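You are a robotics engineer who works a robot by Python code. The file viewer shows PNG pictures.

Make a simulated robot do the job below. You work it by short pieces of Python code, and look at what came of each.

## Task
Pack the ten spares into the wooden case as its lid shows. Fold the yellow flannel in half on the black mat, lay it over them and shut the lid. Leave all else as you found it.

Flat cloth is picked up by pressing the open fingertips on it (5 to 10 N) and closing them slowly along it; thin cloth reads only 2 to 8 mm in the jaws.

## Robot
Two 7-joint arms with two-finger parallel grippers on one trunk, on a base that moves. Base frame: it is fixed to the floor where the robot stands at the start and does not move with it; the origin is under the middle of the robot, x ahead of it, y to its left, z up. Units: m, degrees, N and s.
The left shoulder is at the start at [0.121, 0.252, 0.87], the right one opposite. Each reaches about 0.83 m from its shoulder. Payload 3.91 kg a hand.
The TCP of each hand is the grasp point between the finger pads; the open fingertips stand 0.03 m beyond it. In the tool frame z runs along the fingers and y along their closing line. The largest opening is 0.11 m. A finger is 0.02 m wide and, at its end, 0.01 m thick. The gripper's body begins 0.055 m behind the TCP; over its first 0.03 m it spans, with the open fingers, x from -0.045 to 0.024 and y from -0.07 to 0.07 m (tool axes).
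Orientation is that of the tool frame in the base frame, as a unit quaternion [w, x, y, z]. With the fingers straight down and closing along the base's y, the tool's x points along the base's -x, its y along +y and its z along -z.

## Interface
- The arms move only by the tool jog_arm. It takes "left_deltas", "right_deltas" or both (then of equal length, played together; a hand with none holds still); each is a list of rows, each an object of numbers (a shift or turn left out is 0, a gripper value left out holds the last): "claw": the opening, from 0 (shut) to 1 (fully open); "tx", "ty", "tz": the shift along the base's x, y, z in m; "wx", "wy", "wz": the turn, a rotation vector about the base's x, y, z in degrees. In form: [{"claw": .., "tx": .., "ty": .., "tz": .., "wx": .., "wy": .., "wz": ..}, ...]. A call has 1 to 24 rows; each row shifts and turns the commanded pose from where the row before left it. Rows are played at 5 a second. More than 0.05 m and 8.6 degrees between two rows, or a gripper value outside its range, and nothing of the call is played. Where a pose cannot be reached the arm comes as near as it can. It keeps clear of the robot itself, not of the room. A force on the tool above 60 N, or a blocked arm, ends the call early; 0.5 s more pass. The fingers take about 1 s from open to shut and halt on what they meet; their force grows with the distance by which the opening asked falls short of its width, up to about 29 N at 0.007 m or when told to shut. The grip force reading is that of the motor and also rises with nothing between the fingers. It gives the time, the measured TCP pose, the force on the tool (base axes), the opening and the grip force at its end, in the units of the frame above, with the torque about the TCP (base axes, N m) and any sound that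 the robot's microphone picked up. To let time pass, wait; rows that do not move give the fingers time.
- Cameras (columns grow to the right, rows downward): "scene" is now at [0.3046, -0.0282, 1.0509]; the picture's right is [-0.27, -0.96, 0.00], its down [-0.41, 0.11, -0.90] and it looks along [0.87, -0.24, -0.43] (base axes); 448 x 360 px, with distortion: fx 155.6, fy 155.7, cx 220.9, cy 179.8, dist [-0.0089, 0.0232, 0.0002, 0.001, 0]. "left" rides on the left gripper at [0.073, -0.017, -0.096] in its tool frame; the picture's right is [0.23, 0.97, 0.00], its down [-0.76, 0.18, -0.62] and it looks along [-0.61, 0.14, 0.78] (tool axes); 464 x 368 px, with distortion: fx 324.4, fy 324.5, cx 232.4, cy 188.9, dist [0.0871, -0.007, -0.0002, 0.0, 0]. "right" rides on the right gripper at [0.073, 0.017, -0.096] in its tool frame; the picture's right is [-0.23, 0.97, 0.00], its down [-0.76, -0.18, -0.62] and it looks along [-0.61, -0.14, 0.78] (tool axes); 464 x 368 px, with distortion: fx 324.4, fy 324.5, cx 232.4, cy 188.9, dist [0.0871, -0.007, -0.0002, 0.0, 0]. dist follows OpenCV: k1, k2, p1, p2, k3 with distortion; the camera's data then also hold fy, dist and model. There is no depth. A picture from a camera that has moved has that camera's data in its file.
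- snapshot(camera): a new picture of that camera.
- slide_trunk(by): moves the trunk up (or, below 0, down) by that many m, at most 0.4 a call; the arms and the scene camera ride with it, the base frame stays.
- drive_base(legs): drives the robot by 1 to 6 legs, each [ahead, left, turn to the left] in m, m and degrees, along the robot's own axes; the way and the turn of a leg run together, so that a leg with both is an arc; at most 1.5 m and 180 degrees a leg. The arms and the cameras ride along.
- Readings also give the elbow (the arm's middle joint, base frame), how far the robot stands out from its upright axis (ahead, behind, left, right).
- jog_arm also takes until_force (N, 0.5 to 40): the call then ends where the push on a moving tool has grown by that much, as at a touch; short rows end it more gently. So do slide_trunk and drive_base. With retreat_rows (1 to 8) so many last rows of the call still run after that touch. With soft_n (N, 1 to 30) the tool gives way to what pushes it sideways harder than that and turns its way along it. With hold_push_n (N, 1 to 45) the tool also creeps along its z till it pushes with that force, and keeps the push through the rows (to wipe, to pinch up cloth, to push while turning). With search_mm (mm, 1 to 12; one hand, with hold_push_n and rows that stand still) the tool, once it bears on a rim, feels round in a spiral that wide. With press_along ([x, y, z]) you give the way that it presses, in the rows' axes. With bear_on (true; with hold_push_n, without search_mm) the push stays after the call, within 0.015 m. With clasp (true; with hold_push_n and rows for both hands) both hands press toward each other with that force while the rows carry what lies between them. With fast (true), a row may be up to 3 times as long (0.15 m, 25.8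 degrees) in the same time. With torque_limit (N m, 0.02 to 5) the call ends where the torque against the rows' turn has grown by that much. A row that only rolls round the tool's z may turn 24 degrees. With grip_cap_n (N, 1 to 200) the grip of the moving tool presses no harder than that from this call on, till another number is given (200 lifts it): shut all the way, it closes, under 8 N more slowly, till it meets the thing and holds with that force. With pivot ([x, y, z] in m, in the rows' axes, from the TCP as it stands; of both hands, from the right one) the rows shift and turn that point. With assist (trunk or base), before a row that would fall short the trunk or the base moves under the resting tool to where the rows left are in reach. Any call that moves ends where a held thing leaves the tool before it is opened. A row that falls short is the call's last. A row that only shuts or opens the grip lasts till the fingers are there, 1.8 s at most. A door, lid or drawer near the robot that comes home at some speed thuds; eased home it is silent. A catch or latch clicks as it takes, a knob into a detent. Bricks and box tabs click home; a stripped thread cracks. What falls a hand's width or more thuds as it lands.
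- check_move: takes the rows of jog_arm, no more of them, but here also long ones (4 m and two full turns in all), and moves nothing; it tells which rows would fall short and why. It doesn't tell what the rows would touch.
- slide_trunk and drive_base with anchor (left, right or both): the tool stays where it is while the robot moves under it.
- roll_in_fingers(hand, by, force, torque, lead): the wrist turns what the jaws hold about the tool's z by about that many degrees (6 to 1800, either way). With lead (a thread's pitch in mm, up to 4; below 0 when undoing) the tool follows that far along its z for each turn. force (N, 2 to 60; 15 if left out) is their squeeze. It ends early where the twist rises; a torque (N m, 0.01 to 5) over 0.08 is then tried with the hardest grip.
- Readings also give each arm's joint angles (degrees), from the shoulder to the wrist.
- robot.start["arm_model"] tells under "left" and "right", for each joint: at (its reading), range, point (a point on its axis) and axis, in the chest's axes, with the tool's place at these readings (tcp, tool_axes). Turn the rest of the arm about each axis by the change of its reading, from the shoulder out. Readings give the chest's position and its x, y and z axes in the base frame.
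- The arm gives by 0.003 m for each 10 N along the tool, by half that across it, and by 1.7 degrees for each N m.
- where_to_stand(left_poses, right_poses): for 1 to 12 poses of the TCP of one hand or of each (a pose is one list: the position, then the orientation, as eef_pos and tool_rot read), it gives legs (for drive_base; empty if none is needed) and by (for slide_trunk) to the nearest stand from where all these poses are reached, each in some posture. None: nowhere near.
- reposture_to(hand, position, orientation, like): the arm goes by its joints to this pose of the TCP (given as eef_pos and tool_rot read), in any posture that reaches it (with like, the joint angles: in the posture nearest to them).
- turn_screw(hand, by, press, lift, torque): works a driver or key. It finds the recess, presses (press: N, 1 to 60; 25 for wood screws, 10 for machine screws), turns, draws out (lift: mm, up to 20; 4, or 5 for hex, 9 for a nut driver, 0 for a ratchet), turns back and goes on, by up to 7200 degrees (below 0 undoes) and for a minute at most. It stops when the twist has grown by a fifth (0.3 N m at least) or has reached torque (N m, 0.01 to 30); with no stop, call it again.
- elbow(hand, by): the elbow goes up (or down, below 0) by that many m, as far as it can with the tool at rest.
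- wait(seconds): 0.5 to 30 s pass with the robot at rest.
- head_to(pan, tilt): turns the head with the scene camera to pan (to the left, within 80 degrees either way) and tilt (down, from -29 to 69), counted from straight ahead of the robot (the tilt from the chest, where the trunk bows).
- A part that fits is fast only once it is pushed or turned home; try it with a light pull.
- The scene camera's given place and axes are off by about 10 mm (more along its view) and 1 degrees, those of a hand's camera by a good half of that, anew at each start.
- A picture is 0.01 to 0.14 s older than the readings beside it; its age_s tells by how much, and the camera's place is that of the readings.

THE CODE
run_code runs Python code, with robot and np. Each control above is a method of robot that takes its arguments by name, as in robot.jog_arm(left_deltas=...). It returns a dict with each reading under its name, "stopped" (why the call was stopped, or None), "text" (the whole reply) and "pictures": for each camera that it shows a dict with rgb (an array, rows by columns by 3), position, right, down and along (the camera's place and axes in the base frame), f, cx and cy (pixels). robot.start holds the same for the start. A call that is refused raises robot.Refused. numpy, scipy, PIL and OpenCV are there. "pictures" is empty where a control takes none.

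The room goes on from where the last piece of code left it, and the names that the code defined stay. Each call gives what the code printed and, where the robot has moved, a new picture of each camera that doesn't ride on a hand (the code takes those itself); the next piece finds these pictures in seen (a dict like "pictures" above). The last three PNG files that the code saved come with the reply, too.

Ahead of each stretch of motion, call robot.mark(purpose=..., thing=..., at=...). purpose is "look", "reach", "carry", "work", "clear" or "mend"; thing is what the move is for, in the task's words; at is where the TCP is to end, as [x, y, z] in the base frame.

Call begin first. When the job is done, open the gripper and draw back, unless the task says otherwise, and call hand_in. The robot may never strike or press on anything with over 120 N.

Request:
begin()

```text
The code runs in /workdir/runs/start0.
clock: 0.0
left_eef_pos: [0.5414, 0.1422, 0.9892]
left_tool_rot: [0.002, 0.0, 1.0, -0.002]
left_force: [0.0, 0.0, 0.0]
left_torque: [0.0, 0.0, 0.0]
left_opening: 0.1102
left_grasp_force: 0.1
left_joint angles: [163.8, 25.5, -81.5, 78.8, 115.5, -115.2, 61.3]
left_elbow: [0.3869, 0.368, 1.0351]
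right_eef_pos: [0.3552, -0.3062, 1.0576]
right_tool_rot: [0.003, 0.004, 1.0, 0.0]
right_force: [0.0, 0.0, 0.0]
right_torque: [0.0, 0.0, 0.0]
right_opening: 0.1102
right_grasp_force: 0.0
right_joint angles: [46.2, 135.0, 40.5, 102.6, 147.8, -109.5, 40.2]
right_elbow: [0.1289, -0.4729, 1.12]
trunk travel left (down, up): [-0.136, 0.378]
robot x, y, heading: [-0.0011, 0.0026, 0.0]
stands out: [0.59, 0.32, 0.44, 0.56]
chest position: [0.106, -0.0001, 0.8836]
chest axes: [[0.7334, 0.0, -0.6798], [0.0, 1.0, 0.0], [0.6798, 0.0, 0.7334]]
head pan, tilt: [-15.5, 25.4]
at 0 s; pictures: scene
```

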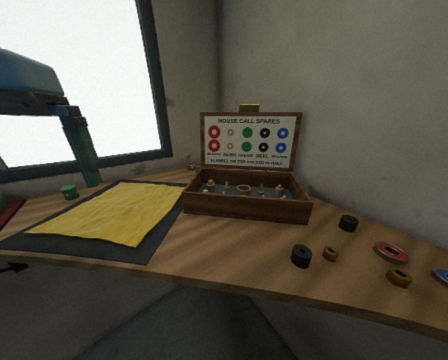

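```python
import numpy as np, cv2, json
from PIL import Image
print(robot.start.keys())
for k,v in robot.start.items():
    if k not in('pictures','text'): print(k, v)
def save(p,name,s=2):
    im=Image.fromarray(p['rgb']); im=im.resize((im.width*s,im.height*s),Image.LANCZOS); im.save(name)
P={}
for c in ['scene','left','right']:
    r=robot.snapshot(camera=c)
    p=r['pictures'][c]; P[c]=p
    print(c,{k:v for k,v in p.items() if k!='rgb'})
    save(p,c+'.png',3 if c=='scene' else 2)
```

```text
dict_keys(['stopped', 'text', 'clock', 'left_eef_pos', 'left_tool_rot', 'left_force', 'left_torque', 'left_opening', 'left_grasp_force', 'left_joint angles', 'left_elbow', 'right_eef_pos', 'right_tool_rot', 'right_force', 'right_torque', 'right_opening', 'right_grasp_force', 'right_joint angles', 'right_elbow', 'trunk travel left (down, up)', 'robot x, y, heading', 'stands out', 'chest position', 'chest axes', 'head pan, tilt', 'pictures', 'arm_model'])
stopped None
clock 0.0
left_eef_pos [0.5414, 0.1422, 0.9892]
left_tool_rot [0.002, 0.0, 1.0, -0.002]
left_force [0.0, 0.0, 0.0]
left_torque [0.0, 0.0, 0.0]
left_opening 0.1102
left_grasp_force 0.1
left_joint angles [163.8, 25.5, -81.5, 78.8, 115.5, -115.2, 61.3]
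left_elbow [0.3869, 0.368, 1.0351]
right_eef_pos [0.3552, -0.3062, 1.0576]
right_tool_rot [0.003, 0.004, 1.0, 0.0]
right_force [0.0, 0.0, 0.0]
right_torque [0.0, 0.0, 0.0]
right_opening 0.1102
right_grasp_force 0.0
right_joint angles [46.2, 135.0, 40.5, 102.6, 147.8, -109.5, 40.2]
right_elbow [0.1289, -0.4729, 1.12]
trunk travel left (down, up) [-0.136, 0.378]
robot x, y, heading [-0.0011, 0.0026, 0.0]
stands out [0.59, 0.32, 0.44, 0.56]
chest position [0.106, -0.0001, 0.8836]
chest axes [[0.7334, 0.0, -0.6798], [0.0, 1.0, 0.0], [0.6798, 0.0, 0.7334]]
head pan, tilt [-15.5, 25.4]
arm_model {'left': {'at': [163.85, 25.49, -81.46, 78.78, 115.45, -115.2, 61.27], 'range': [[-66.0, 170.0], [-23.0, 147.0], [-147.0, 147.0], [2.0, 144.0], [-164.0, 164.0], [-115.0, 115.0], [-172.0, 172.0]], 'point': [[0.02, 0.182, 0.0], [0.02, 0.252, 0.0], [0.0451, 0.295, 0.0866], [0.1028, 0.3684, 0.3021], [0.1128, 0.3085, 0.3849], [0.1181, 0.143, 0.5124], [0.1556, 0.1428, 0.4722]], 'axis': [[0.0, -1.0, 0.0], [-0.9605, 0.0, 0.2782], [-0.2511, -0.4303, -0.867], [0.9677, -0.134, -0.2137], [-0.0251, 0.7919, -0.6101], [-0.6425, -0.4804, -0.597], [-0.6823, 0.004, 0.7311]], 'slides': [False, False, False, False, False, False, False], 'tcp': [0.2477, 0.1423, 0.3735], 'tool_axes': [[-0.7311, 0.0004, -0.6823], [0.003, 1.0, -0.0026], [0.6823, -0.004, -0.7311]]}, 'right': {'at': [46.18, 135.02, 40.52, 102.61, 147.82, -109.5, 40.18], 'range': [[-66.0, 170.0], [-23.0, 147.0], [-147.0, 147.0], [2.0, 144.0], [-164.0, 164.0], [-115.0, 115.0], [-172.0, 172.0]], 'point': [[0.02, -0.182, 0.0], [0.02, -0.252, 0.0], [-0.031, -0.3226, 0.0489], [-0.144, -0.4735, 0.189], [-0.128, -0.4319, 0.2816], [-0.065, -0.306, 0.4359], [-0.0274, -0.306, 0.3958]], 'axis': [[0.0, -1.0, 0.0], [-0.6924, 0.0, -0.7215], [-0.5103, -0.7069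, 0.4898], [-0.8376, 0.5377, -0.0967], [0.3017, 0.6027, 0.7387], [0.4664, -0.7691, 0.4371], [0.6831, -0.0008, -0.7303]], 'slides': [False, False, False, False, False, False, False], 'tcp': [0.0648, -0.3061, 0.2972], 'tool_axes': [[-0.7303, 0.0079, -0.6831], [0.0063, 1.0, 0.0049], [0.6831, -0.0008, -0.7303]]}}
scene {'position': array([ 0.3046, -0.0282,  1.0509]), 'right': array([-0.2665, -0.9638,  0.    ]), 'down': array([-0.4133,  0.1143, -0.9034]), 'along': array([ 0.8707, -0.2408, -0.4288]), 'f': 155.6, 'cx': 220.9, 'cy': 179.8, 'fy': 155.7, 'dist': array([-0.0089,  0.0232,  0.0002,  0.001 ,  0.    ]), 'model': 'radial', 'age_s': 0.091}
left {'position': array([0.4677, 0.1252, 1.0847]), 'right': array([-0.2272,  0.9738, -0.0057]), 'down': array([0.7595, 0.1809, 0.6248]), 'along': array([ 0.6095,  0.1376, -0.7808]), 'f': 324.4, 'cx': 232.4, 'cy': 188.9, 'fy': 324.5, 'dist': array([ 0.0871, -0.007 , -0.0002,  0.    ,  0.    ]), 'model': 'radial', 'age_s': 0.106}
right {'position': array([ 0.2817, -0.2881,  1.1534]), 'right': array([ 2.345e-01,  9.721e-01, -8.000e-04]), 'down': array([ 0.7575, -0.1823,  0.6269]), 'along': array([ 0.6093, -0.1476, -0.779 ]), 'f': 324.4, 'cx': 232.4, 'cy': 188.9, 'fy': 324.5, 'dist': array([ 0.0871, -0.007 , -0.0002,  0.    ,  0.    ]), 'model': 'radial', 'age_s': 0.112}
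at 0 s; pictures: scene.png, left.png, right.png
```

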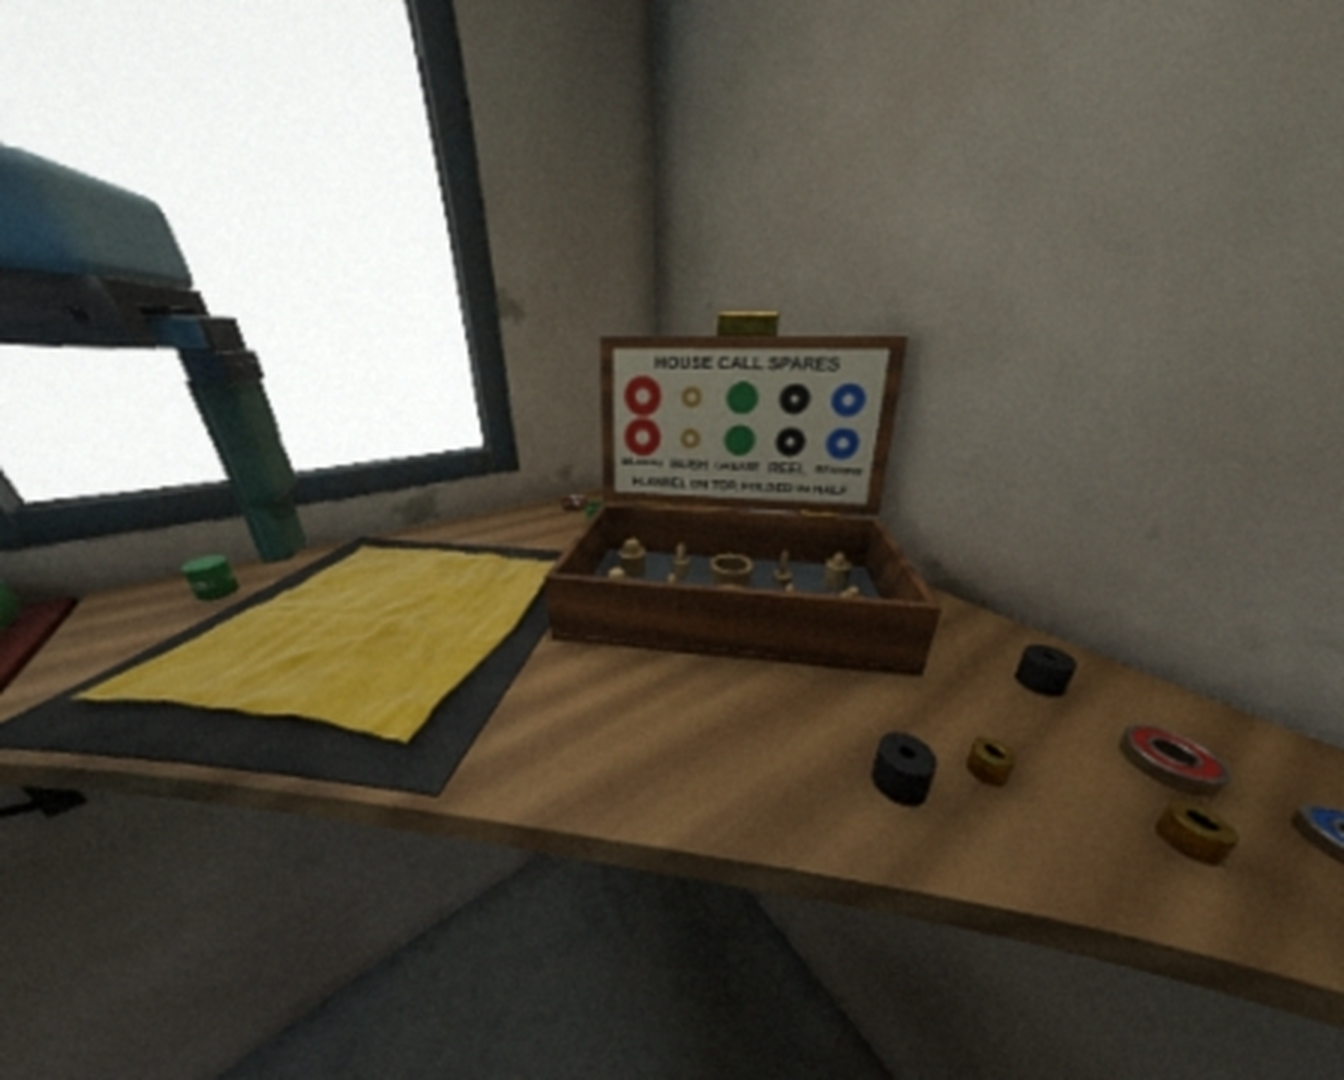

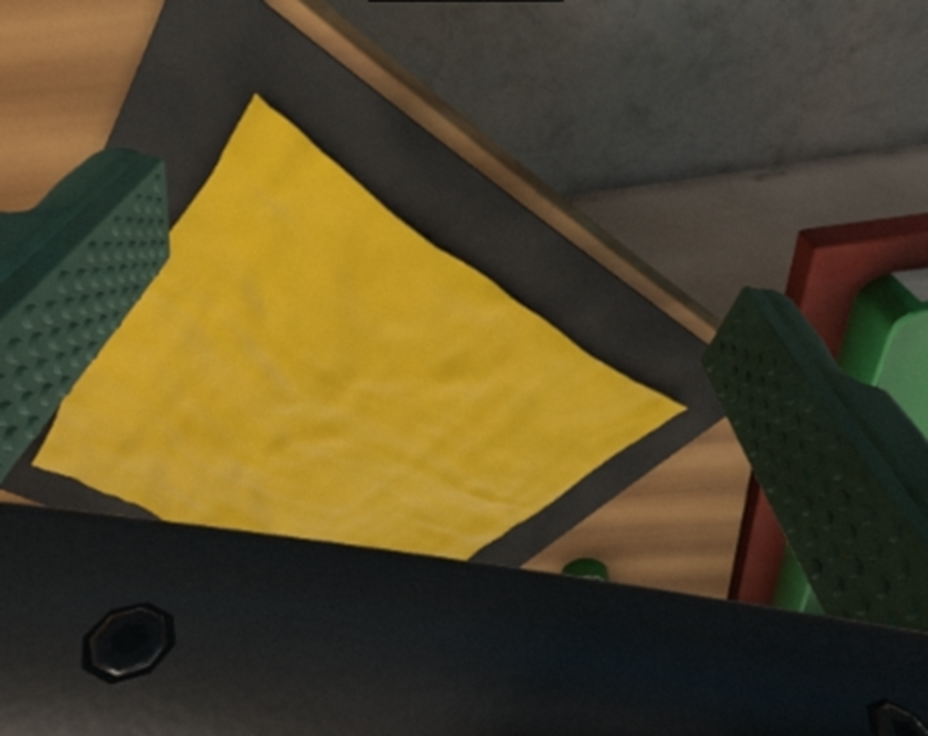

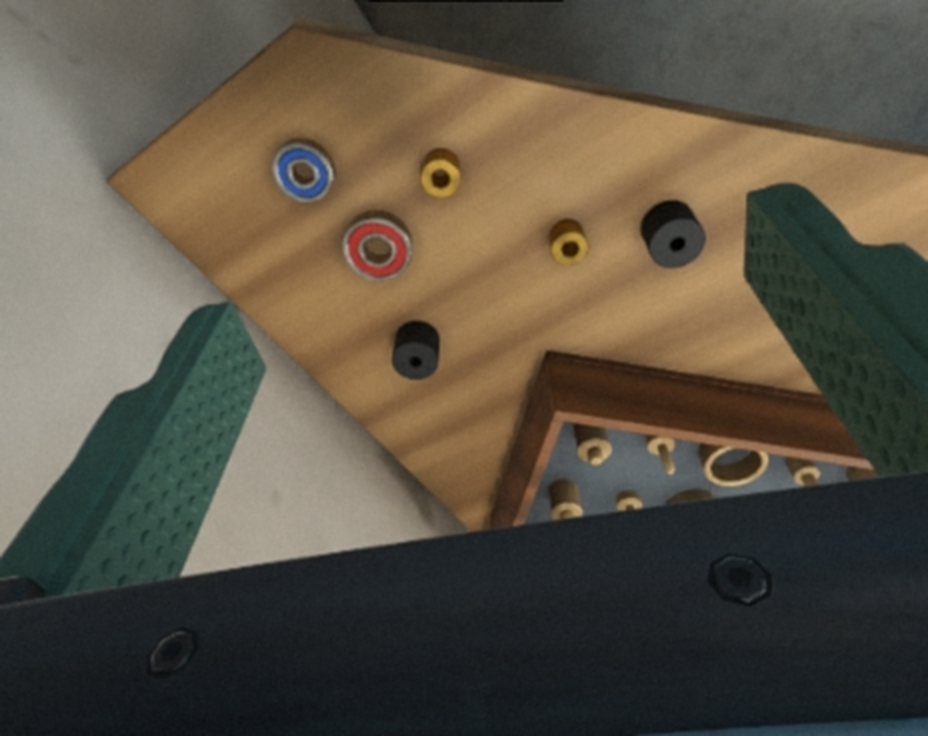

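```python
from scipy.spatial.transform import Rotation as R
def K(p): return np.array([[p['f'],0,p['cx']],[0,p.get('fy',p['f']),p['cy']],[0,0,1.]])
def Rm(p):
    M=np.array([p['right'],p['down'],p['along']],float).T
    u,s,vt=np.linalg.svd(M); return u@vt
def ray(p,uv):
    n=cv2.undistortPoints(np.array(uv,float).reshape(-1,1,2),K(p),np.array(p['dist'],float)).reshape(-1,2)
    d=np.c_[n,np.ones(len(n))]@Rm(p).T
    return d/np.linalg.norm(d,axis=1,keepdims=True)
def onz(p,uv,z):
    d=ray(p,uv); o=np.array(p['position']); t=(z-o[2])/d[:,2]
    r=o+d*t[:,None]
    return r[0] if len(r)==1 else r
def proj(p,X):
    X=np.array(X,float).reshape(-1,3); c=(X-np.array(p['position']))@Rm(p)
    uv,_=cv2.projectPoints(c,np.zeros(3),np.zeros(3),K(p),np.array(p['dist'],float))
    uv=uv.reshape(-1,2); return uv[0] if len(uv)==1 else uv
def tri(obs):
    A=np.zeros((3,3));b=np.zeros(3)
    for p,uv in obs:
        d=ray(p,uv)[0];M=np.eye(3)-np.outer(d,d);A+=M;b+=M@np.array(p['position'])
    X=np.linalg.solve(A,b)
    return X,[np.round(proj(p,X)-np.array(uv),1) for p,uv in obs]
from PIL import ImageDraw
def crop(p,box,name,s=8,grid=10,gamma=1.0,pts=None):
    x0,y0,x1,y1=box
    a=p['rgb'] if isinstance(p,dict) else p
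    a=(255*(a/255.)**gamma).astype(np.uint8)
    im=Image.fromarray(a).crop(box).resize(((x1-x0)*s,(y1-y0)*s),Image.BICUBIC)
    d=ImageDraw.Draw(im)
    if grid:
        for x in range((x0//grid+1)*grid,x1,grid):
            X=(x-x0+.5)*s; d.line([(X,0),(X,8)],fill=(0,255,255)); d.text((X+2,8),str(x),fill=(0,255,255))
        for y in range((y0//grid+1)*grid,y1,grid):
            Y=(y-y0+.5)*s; d.line([(0,Y),(8,Y)],fill=(0,255,255)); d.text((10,Y-5),str(y),fill=(0,255,255))
    if pts is not None:
        for u,v in np.array(pts).reshape(-1,2):
            X=(u-x0+.5)*s;Y=(v-y0+.5)*s
            d.ellipse([X-1.5,Y-1.5,X+1.5,Y+1.5],fill=(255,0,255))
    im.save(name)
np.set_printoptions(precision=4,suppress=True,linewidth=160)
def avg(cam,n=6):
    ps=[robot.snapshot(camera=cam)['pictures'][cam] for i in range(n)]
    p=dict(ps[-1]); p['rgb']=np.mean([q['rgb'].astype(float) for q in ps],0).round().astype(np.uint8); return p
S0=avg('scene');L0=avg('left');R0=avg('right')
crop(S0,(170,95,320,230),'a.png',8,gamma=.7)
crop(S0,(280,200,448,300),'b.png',7,gamma=.7)
crop(R0,(120,50,464,280),'c.png',4,20)
```

```text
at 0 s; pictures: a.png, b.png, c.png
```

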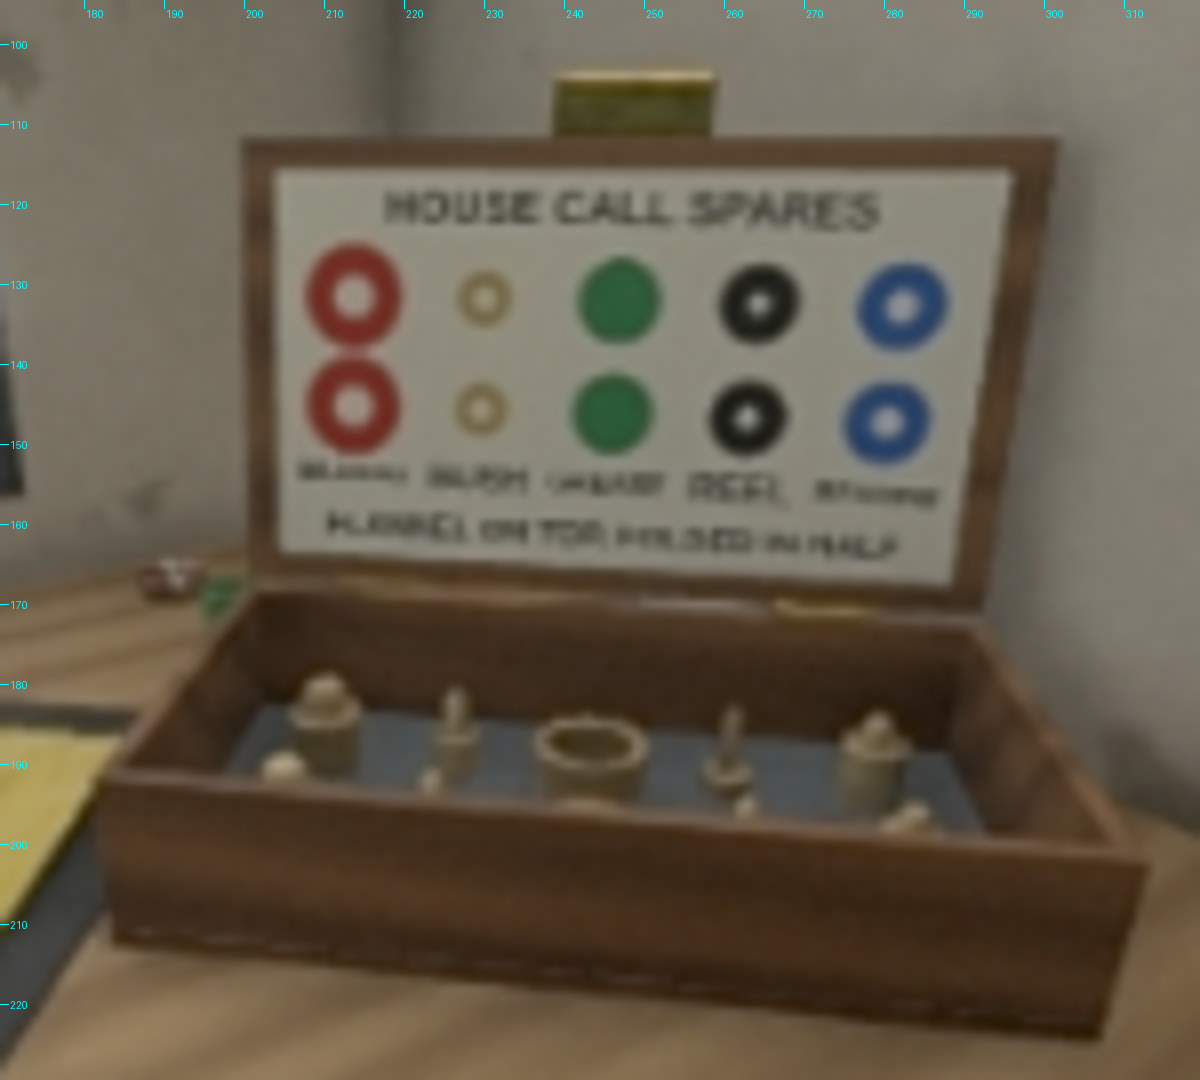

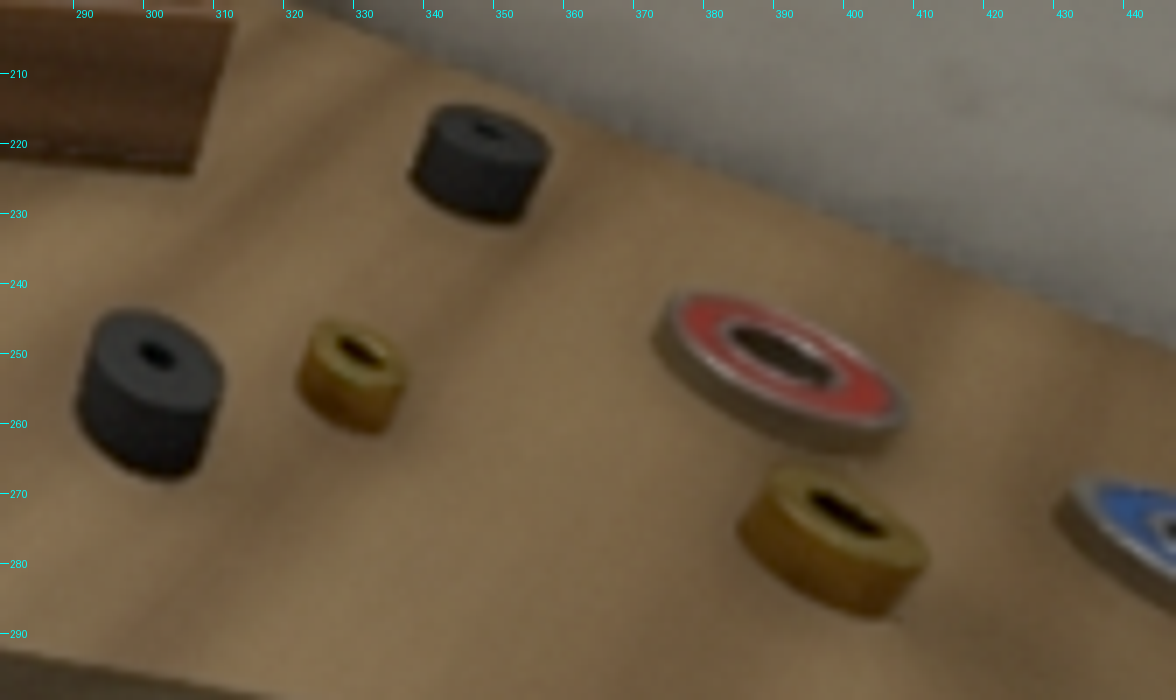

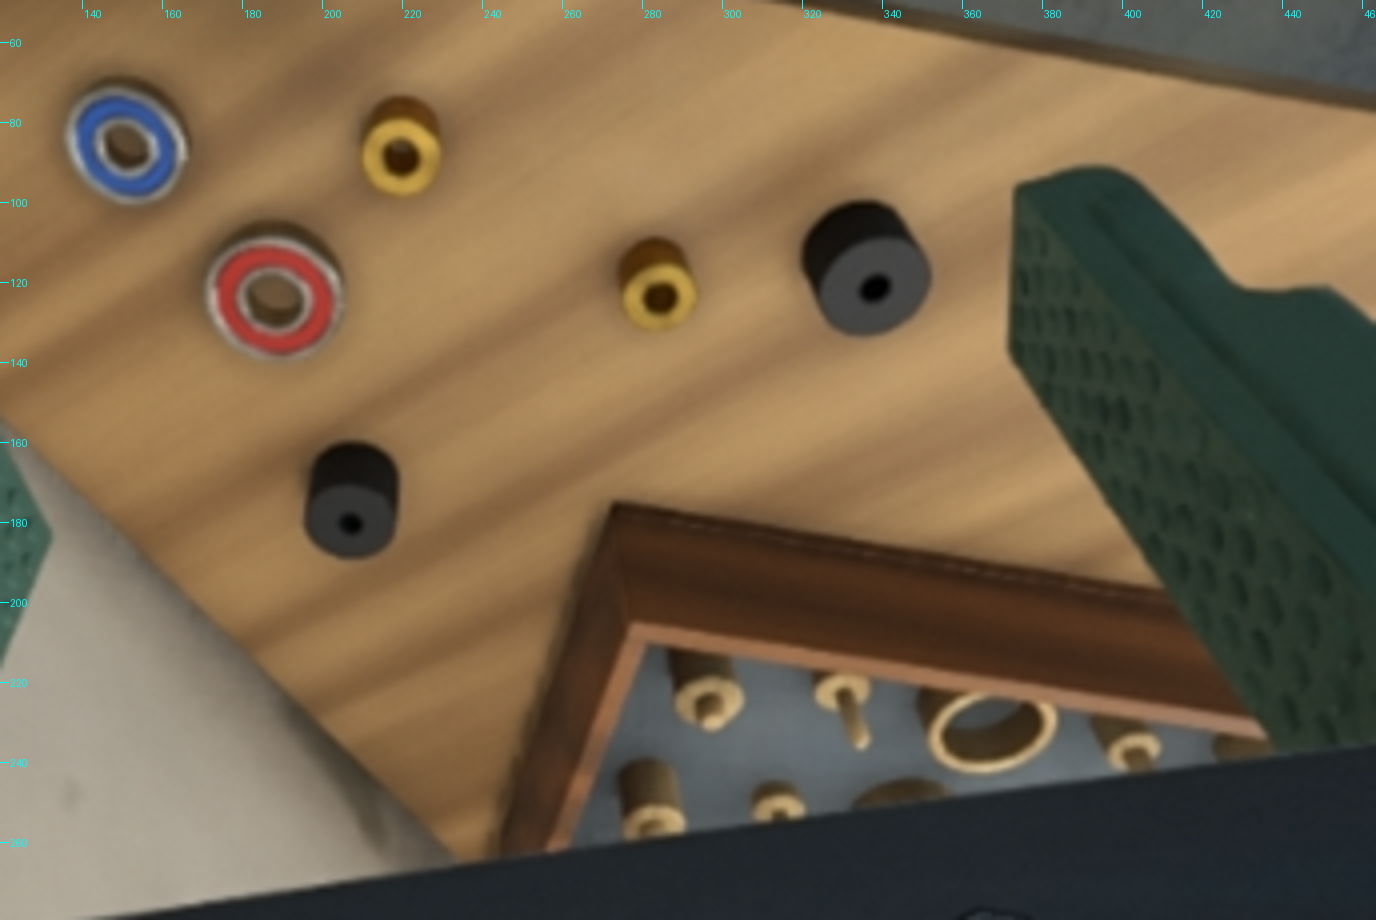

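```python
pairs={'reelA':((301.4,250.2),(338,121.2)),'bushA':((330.8,249.8),(284.5,123.5)),'reelB':((348.9,218.3),(206.9,180.2)),
'red':((391,250.3),(188,124)),'bushB':((400.4,273),(219.5,88.7)),'caseFRbot':((307,224.3),(272.5,174.5)),'caseFRtop':((313,201.5),(277.2,205)),
'pegblueF':((283.7,195),(297,230.5)),'pegreelF':((263,194),(335,235.5))}
for k,(a,b) in pairs.items(): print(k,*tri([(S0,a),(R0,b)]))
crop(S0,(0,160,200,280),'a.png',6,gamma=.7)
crop(L0,(0,0,464,368),'b.png',3,20)
```

```text
reelA [ 0.4625 -0.2165  0.8253] [array([-2.7, -5.1]), array([-1.7, -8. ])]
bushA [ 0.4537 -0.2724  0.82  ] [array([-3.4, -5.2]), array([-1.8, -8.2])]
reelB [ 0.5046 -0.3771  0.8281] [array([-2.6, -3.6]), array([-1.9, -6.5])]
red [ 0.4306 -0.3781  0.8164] [array([-5.2, -5.4]), array([-2.2, -8.3])]
bushB [ 0.3969 -0.3318  0.8225] [array([-7.3, -7.4]), array([-2.1, -9.8])]
caseFRbot [ 0.532  -0.2972  0.8056] [array([-1.9, -3.4]), array([-1.8, -6.1])]
caseFRtop [ 0.5328 -0.2976  0.8667] [array([-1.6, -2.9]), array([-1.9, -5.6])]
pegblueF [ 0.6045 -0.2798  0.8445] [array([-1.1, -2.4]), array([-1.8, -4.8])]
pegreelF [ 0.6264 -0.2316  0.8431] [array([-1.1, -2.5]), array([-2.2, -5. ])]
at 0 s; pictures: a.png, b.png
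```

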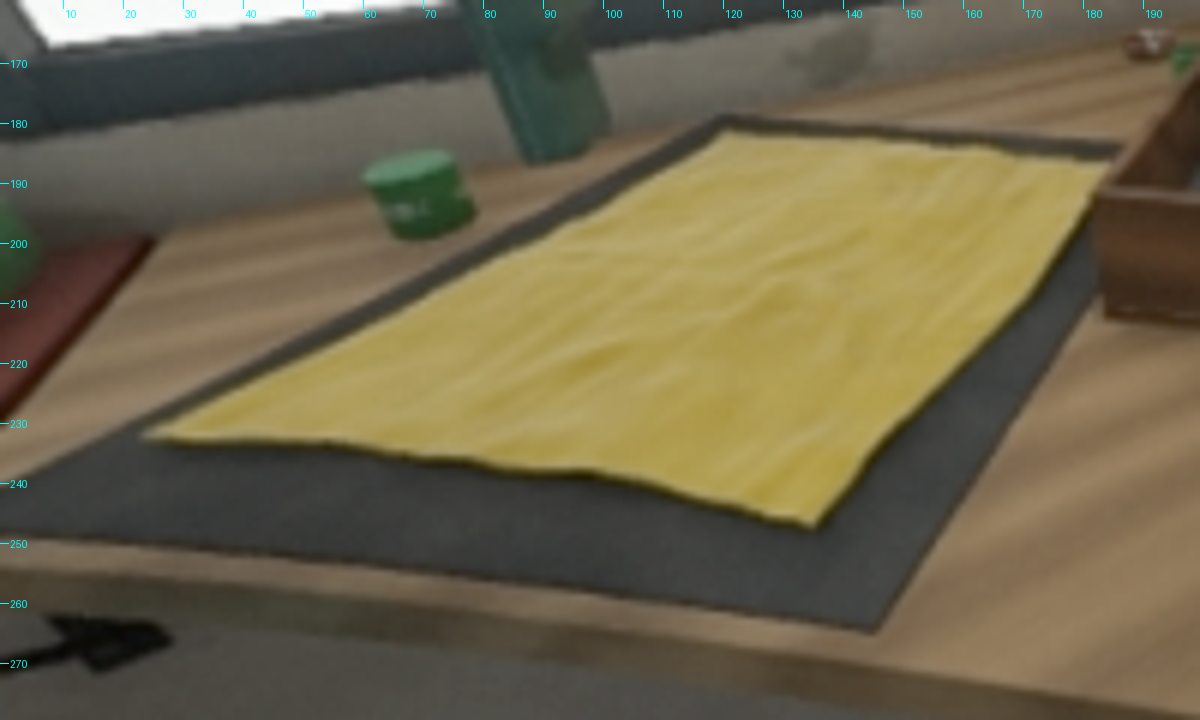

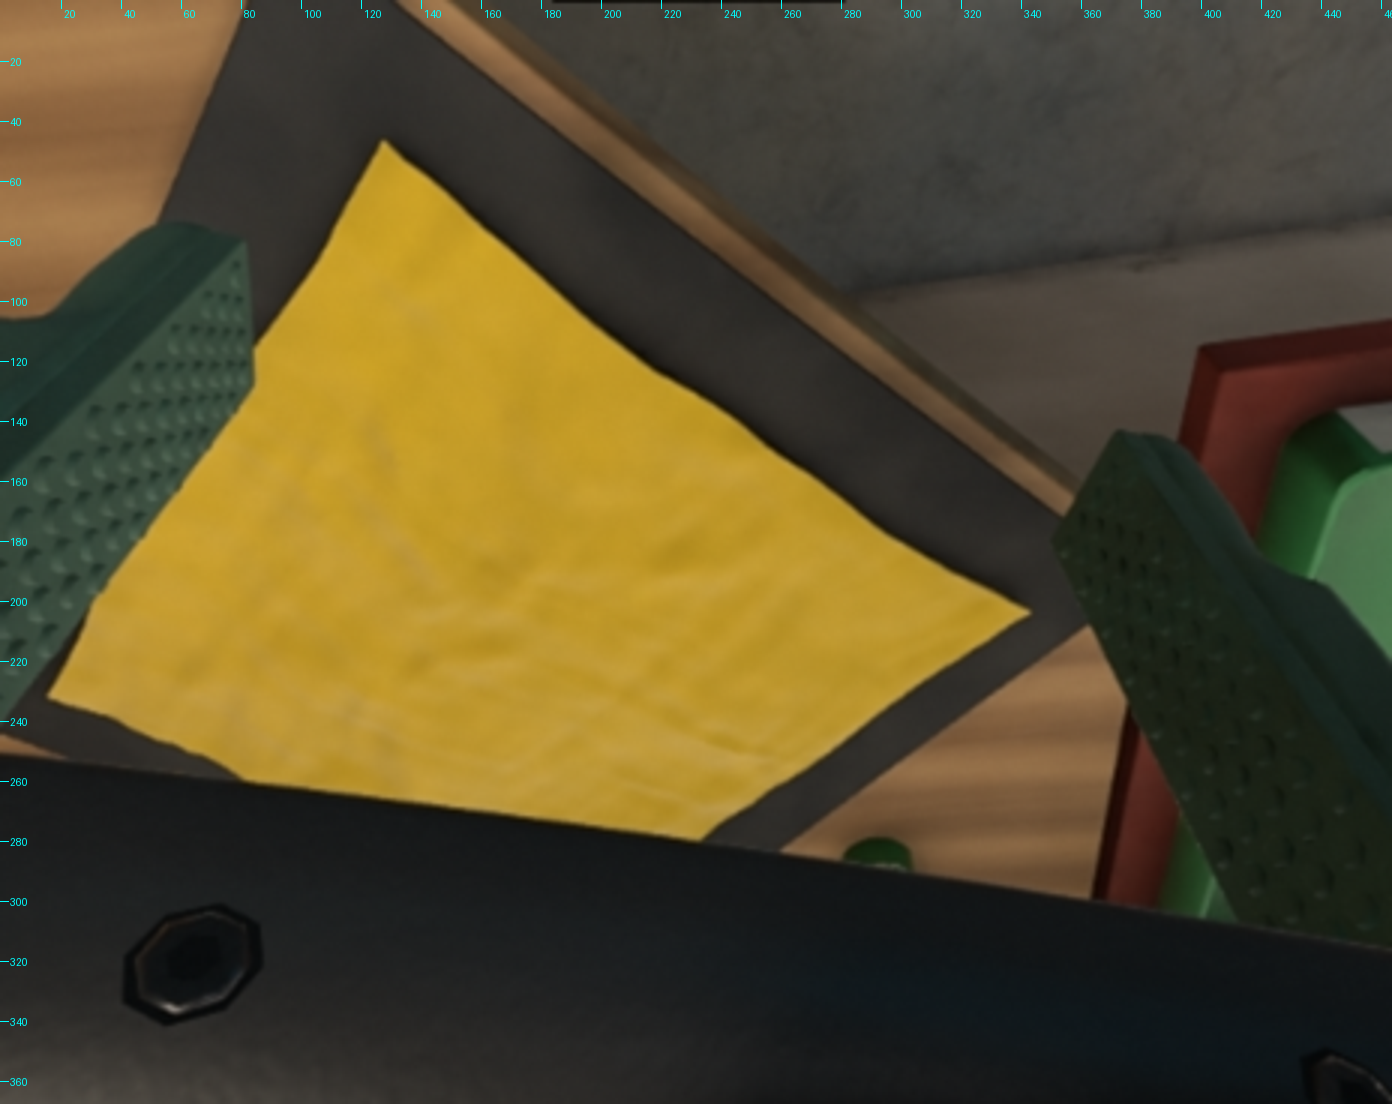

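```python
for k,(a,b) in {'flNR':((135.3,246.8),(127.3,46.3)),'flNL':((22.5,232),(343,203.3)),'flFR':((185,186.5),(15.3,231.5))}.items(): print(k,*tri([(S0,a),(L0,b)]))
for k,uv in {'tin':(69,195),'redfar':(190.5,168),'greenfar':(197,171),'matNR':(145,264.5),'matFL':(120,178.5),'flFL':(120,181),'caseFL':(183,212.3)}.items(): print(k,onz(S0,uv,0.805))
robot.mark(purpose='look',thing='the spares on the bench',at=robot.start['left_eef_pos'])
r=robot.head_to(pan=35,tilt=25)
print(r['text'])
S1=avg('scene'); crop(S1,(0,0,448,360),'a.png',3,20,gamma=.7)
```

```text
flNR [0.5543 0.0663 0.8145] [array([ 2.8, -3.3]), array([ 7. , -5.2])]
flNL [0.675  0.305  0.8033] [array([ 3.7, -1.7]), array([ 4. , -1.9])]
flFR [ 0.7731 -0.04    0.8223] [array([ 1.2, -3.2]), array([ 8.9, -7.9])]
tin [0.8235 0.3066 0.805 ]
redfar [ 0.9559 -0.0698  0.805 ]
greenfar [ 0.9133 -0.0927  0.805 ]
matNR [0.5121 0.0497 0.805 ]
matFL [0.9161 0.1961 0.805 ]
flFL [0.8919 0.1897 0.805 ]
caseFL [ 0.6428 -0.0209  0.805 ]
clock: 1.6
left_eef_pos: [0.5414, 0.1422, 0.9892]
left_tool_rot: [0.002, 0.0, 1.0, -0.002]
left_force: [0.0, 0.0, 0.1]
left_torque: [0.0, 0.0, 0.0]
left_opening: 0.1102
left_grasp_force: 0.2
left_joint angles: [163.8, 25.5, -81.5, 78.8, 115.4, -115.2, 61.3]
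left_elbow: [0.3869, 0.368, 1.0351]
right_eef_pos: [0.3552, -0.3062, 1.0576]
right_tool_rot: [0.003, 0.004, 1.0, 0.0]
right_force: [0.1, 0.0, 0.0]
right_torque: [0.0, 0.01, 0.0]
right_opening: 0.1102
right_grasp_force: 0.0
right_joint angles: [46.2, 135.0, 40.5, 102.6, 147.8, -109.5, 40.2]
right_elbow: [0.1289, -0.4729, 1.12]
trunk travel left (down, up): [-0.136, 0.378]
robot x, y, heading: [-0.0011, 0.0026, 0.0]
stands out: [0.59, 0.32, 0.44, 0.56]
chest position: [0.106, -0.0001, 0.8836]
chest axes: [[0.7334, 0.0, -0.6797], [0.0, 1.0, 0.0], [0.6797, 0.0, 0.7334]]
head pan, tilt: [34.9, 25.1]
at 2 s; pictures: scene, a.png
```

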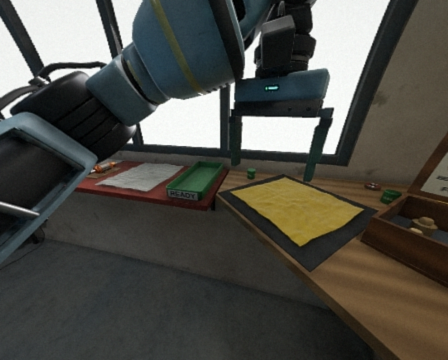

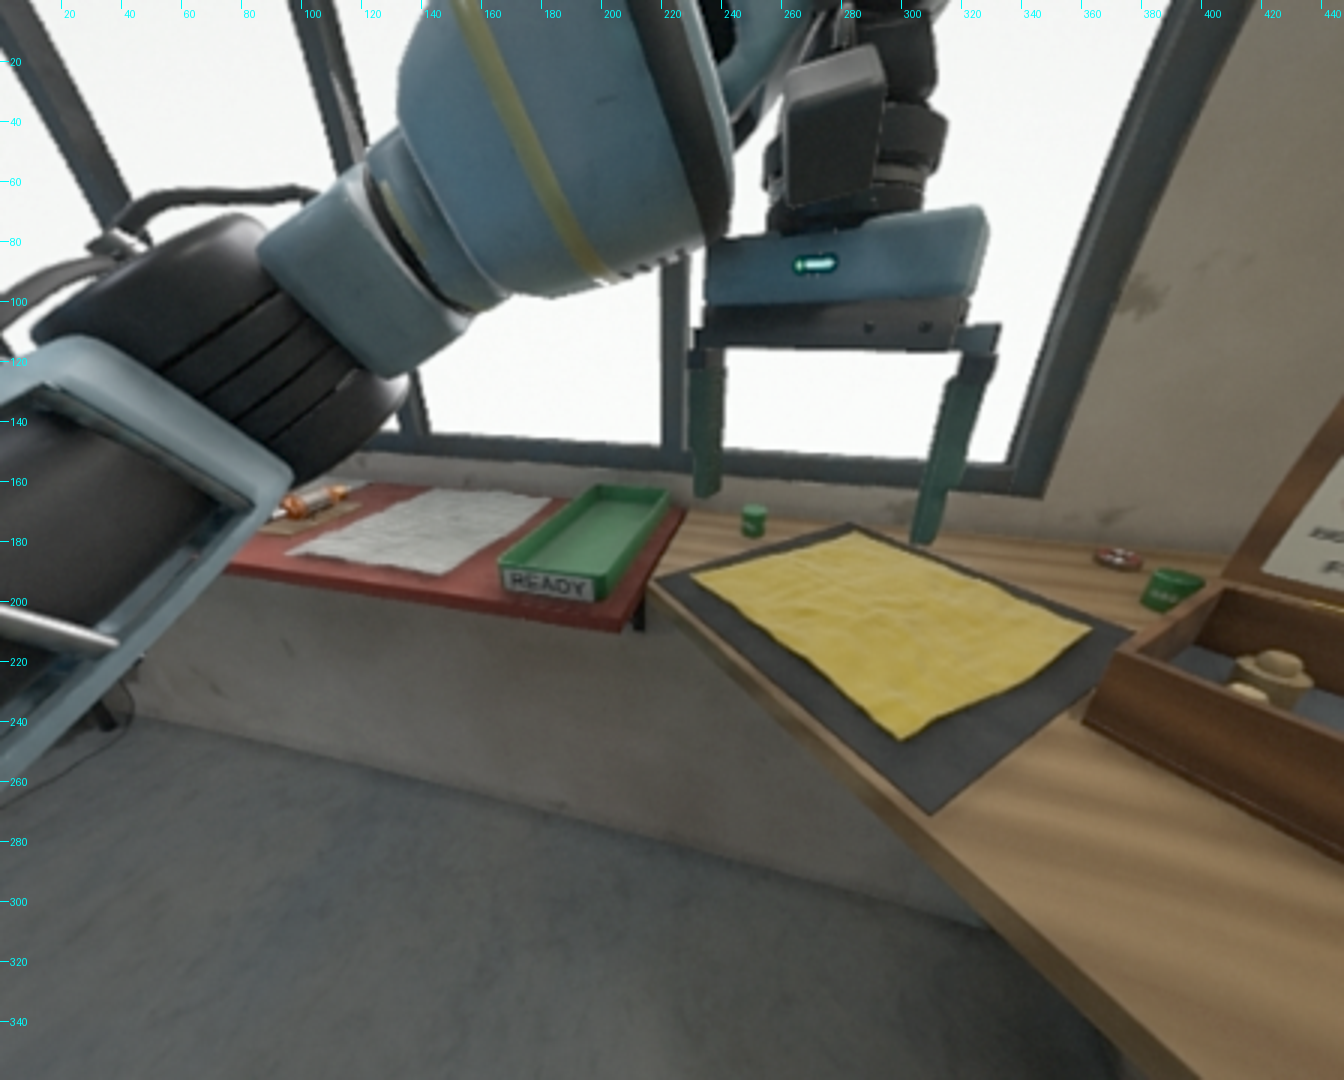

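```python
crop(S1,(210,140,448,290),'a.png',6,10,gamma=.8)
crop(S1,(60,130,240,220),'b.png',7,10,gamma=.8)
print(onz(S1,[(250.5,176),(372,186.5),(390,199.5),(310,271),(378,210.5),(283,173.5),(217.5,192.5),(300,246),(363.5,209),(284,176.5),(230,191.5),(360.5,240.3)],0.805))
```

```text
[[ 0.8168  0.2863  0.805 ]
 [ 0.9696 -0.0872  0.805 ]
 [ 0.8907 -0.1154  0.805 ]
 [ 0.5137  0.0373  0.805 ]
 [ 0.8004 -0.08    0.805 ]
 [ 0.9162  0.1884  0.805 ]
 [ 0.6368  0.3161  0.805 ]
 [ 0.5594  0.0604  0.805 ]
 [ 0.7877 -0.0516  0.805 ]
 [ 0.8873  0.1768  0.805 ]
 [ 0.6651  0.2869  0.805 ]
 [ 0.646  -0.0353  0.805 ]]
at 2 s; pictures: a.png, b.png
```

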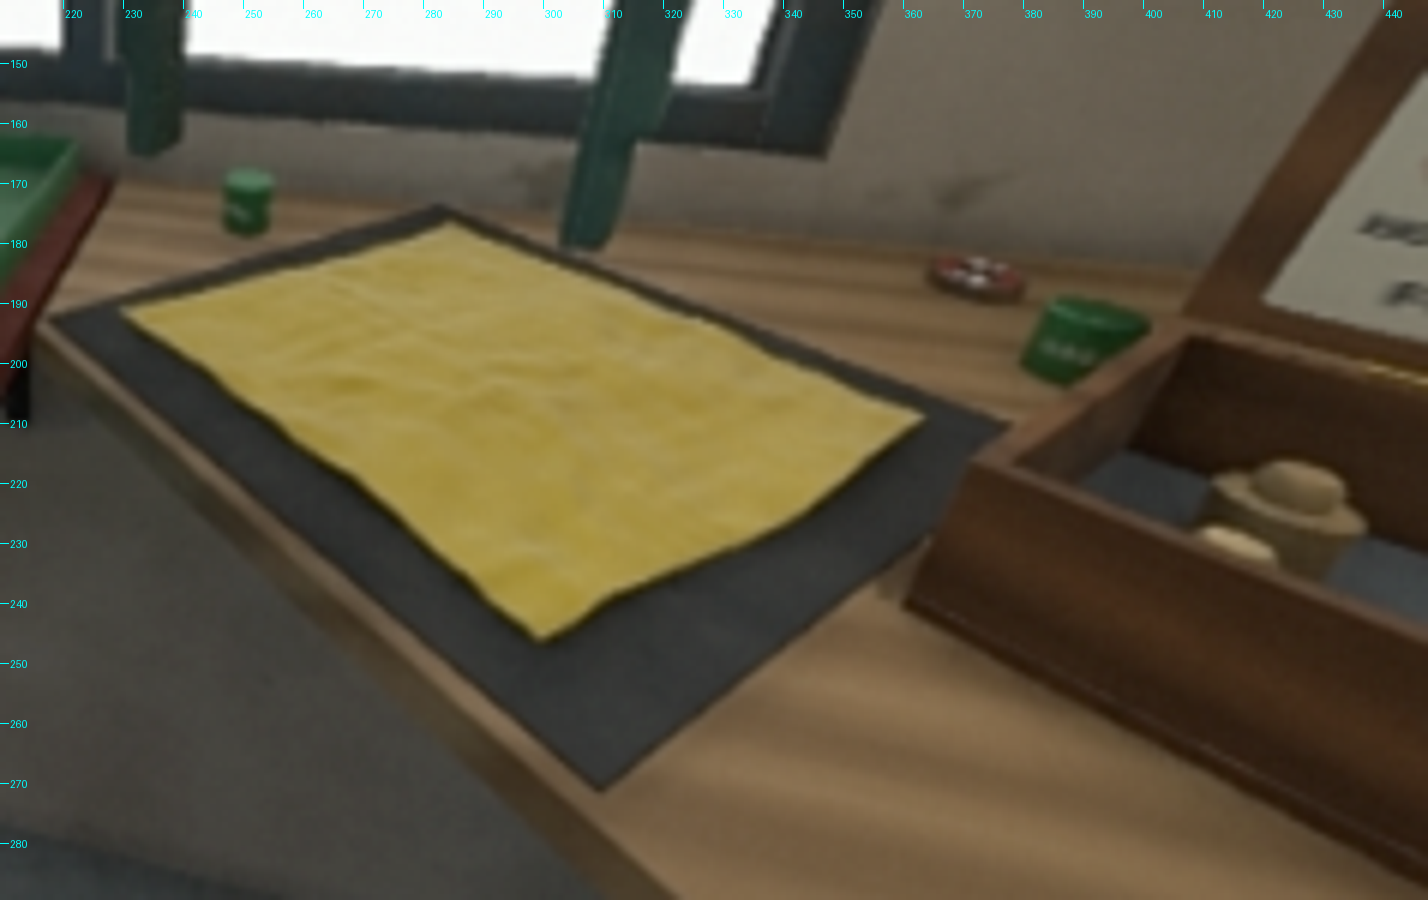

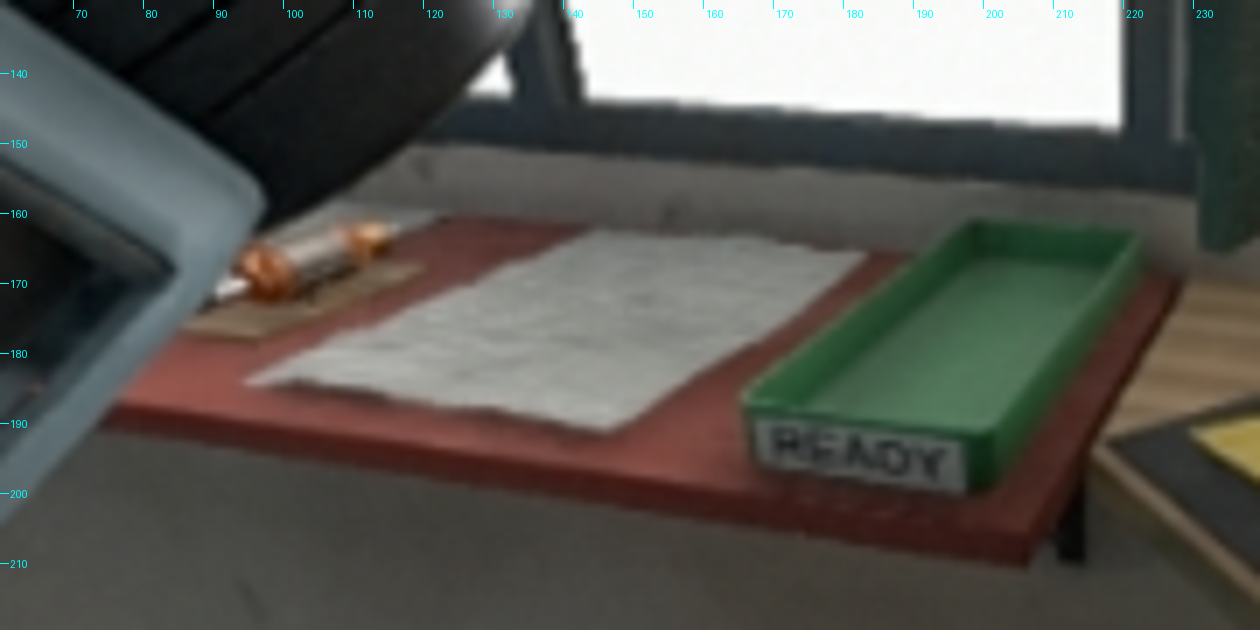

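```python
def ortho(p,z,xr=(0.2,1.2),yr=(-0.7,0.5),res=0.001):
    xs=np.arange(xr[1],xr[0],-res); ys=np.arange(yr[1],yr[0],-res)
    X,Y=np.meshgrid(xs,ys,indexing='ij')
    Pt=np.stack([X,Y,np.full_like(X,z)],-1).reshape(-1,3)
    c=(Pt-np.array(p['position']))@Rm(p)
    ok=c[:,2]>0.01
    x=c[:,0]/np.maximum(c[:,2],1e-3);y=c[:,1]/np.maximum(c[:,2],1e-3);r2=x*x+y*y
    k1,k2,p1,p2,k3=p['dist']; f=1+k1*r2+k2*r2*r2
    xd=x*f+2*p1*x*y+p2*(r2+2*x*x); yd=y*f+p1*(r2+2*y*y)+2*p2*x*y
    u=p['f']*xd+p['cx'];v=p['fy']*yd+p['cy']
    ok&=r2<(4 if p['f']<200 else 1.2)
    u[~ok]=-10
    return cv2.remap(p['rgb'],u.reshape(X.shape).astype(np.float32),v.reshape(X.shape).astype(np.float32),cv2.INTER_CUBIC)
def osave(a,name,xr=(0.2,1.2),yr=(-0.7,0.5),res=0.001,step=0.1,gamma=1,pts=None):
    im=Image.fromarray((255*(a/255.)**gamma).astype(np.uint8));d=ImageDraw.Draw(im)
    for x in np.arange(np.ceil(xr[0]/step)*step,xr[1],step):
        for y in np.arange(np.ceil(yr[0]/step)*step,yr[1],step):
            U=(yr[1]-y)/res;V=(xr[1]-x)/res
            d.line([(U-3,V),(U+3,V)],fill=(0,255,255));d.line([(U,V-3),(U,V+3)],fill=(0,255,255))
        d.text((2,(xr[1]-x)/res),'%.2f'%x,fill=(0,255,255))
    for y in np.arange(np.ceil(yr[0]/step)*step,yr[1],step): d.text(((yr[1]-y)/res,2),'%.2f'%y,fill=(0,255,255))
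    if pts is not None:
        for q in pts:
            U=(yr[1]-q[1])/res;V=(xr[1]-q[0])/res; d.ellipse([U-2,V-2,U+2,V+2],fill=(255,0,255))
    im.save(name)
osave(ortho(S0,.805),'a.png',gamma=.7);osave(ortho(S1,.805),'b.png',gamma=.7)
osave(np.maximum(ortho(R0,.805)*(np.arange(1200)>500)[None,:,None],ortho(L0,.805)*(np.arange(1200)<=550)[None,:,None]).astype(np.uint8),'c.png')
```

```text
at 2 s; pictures: a.png, b.png, c.png
```

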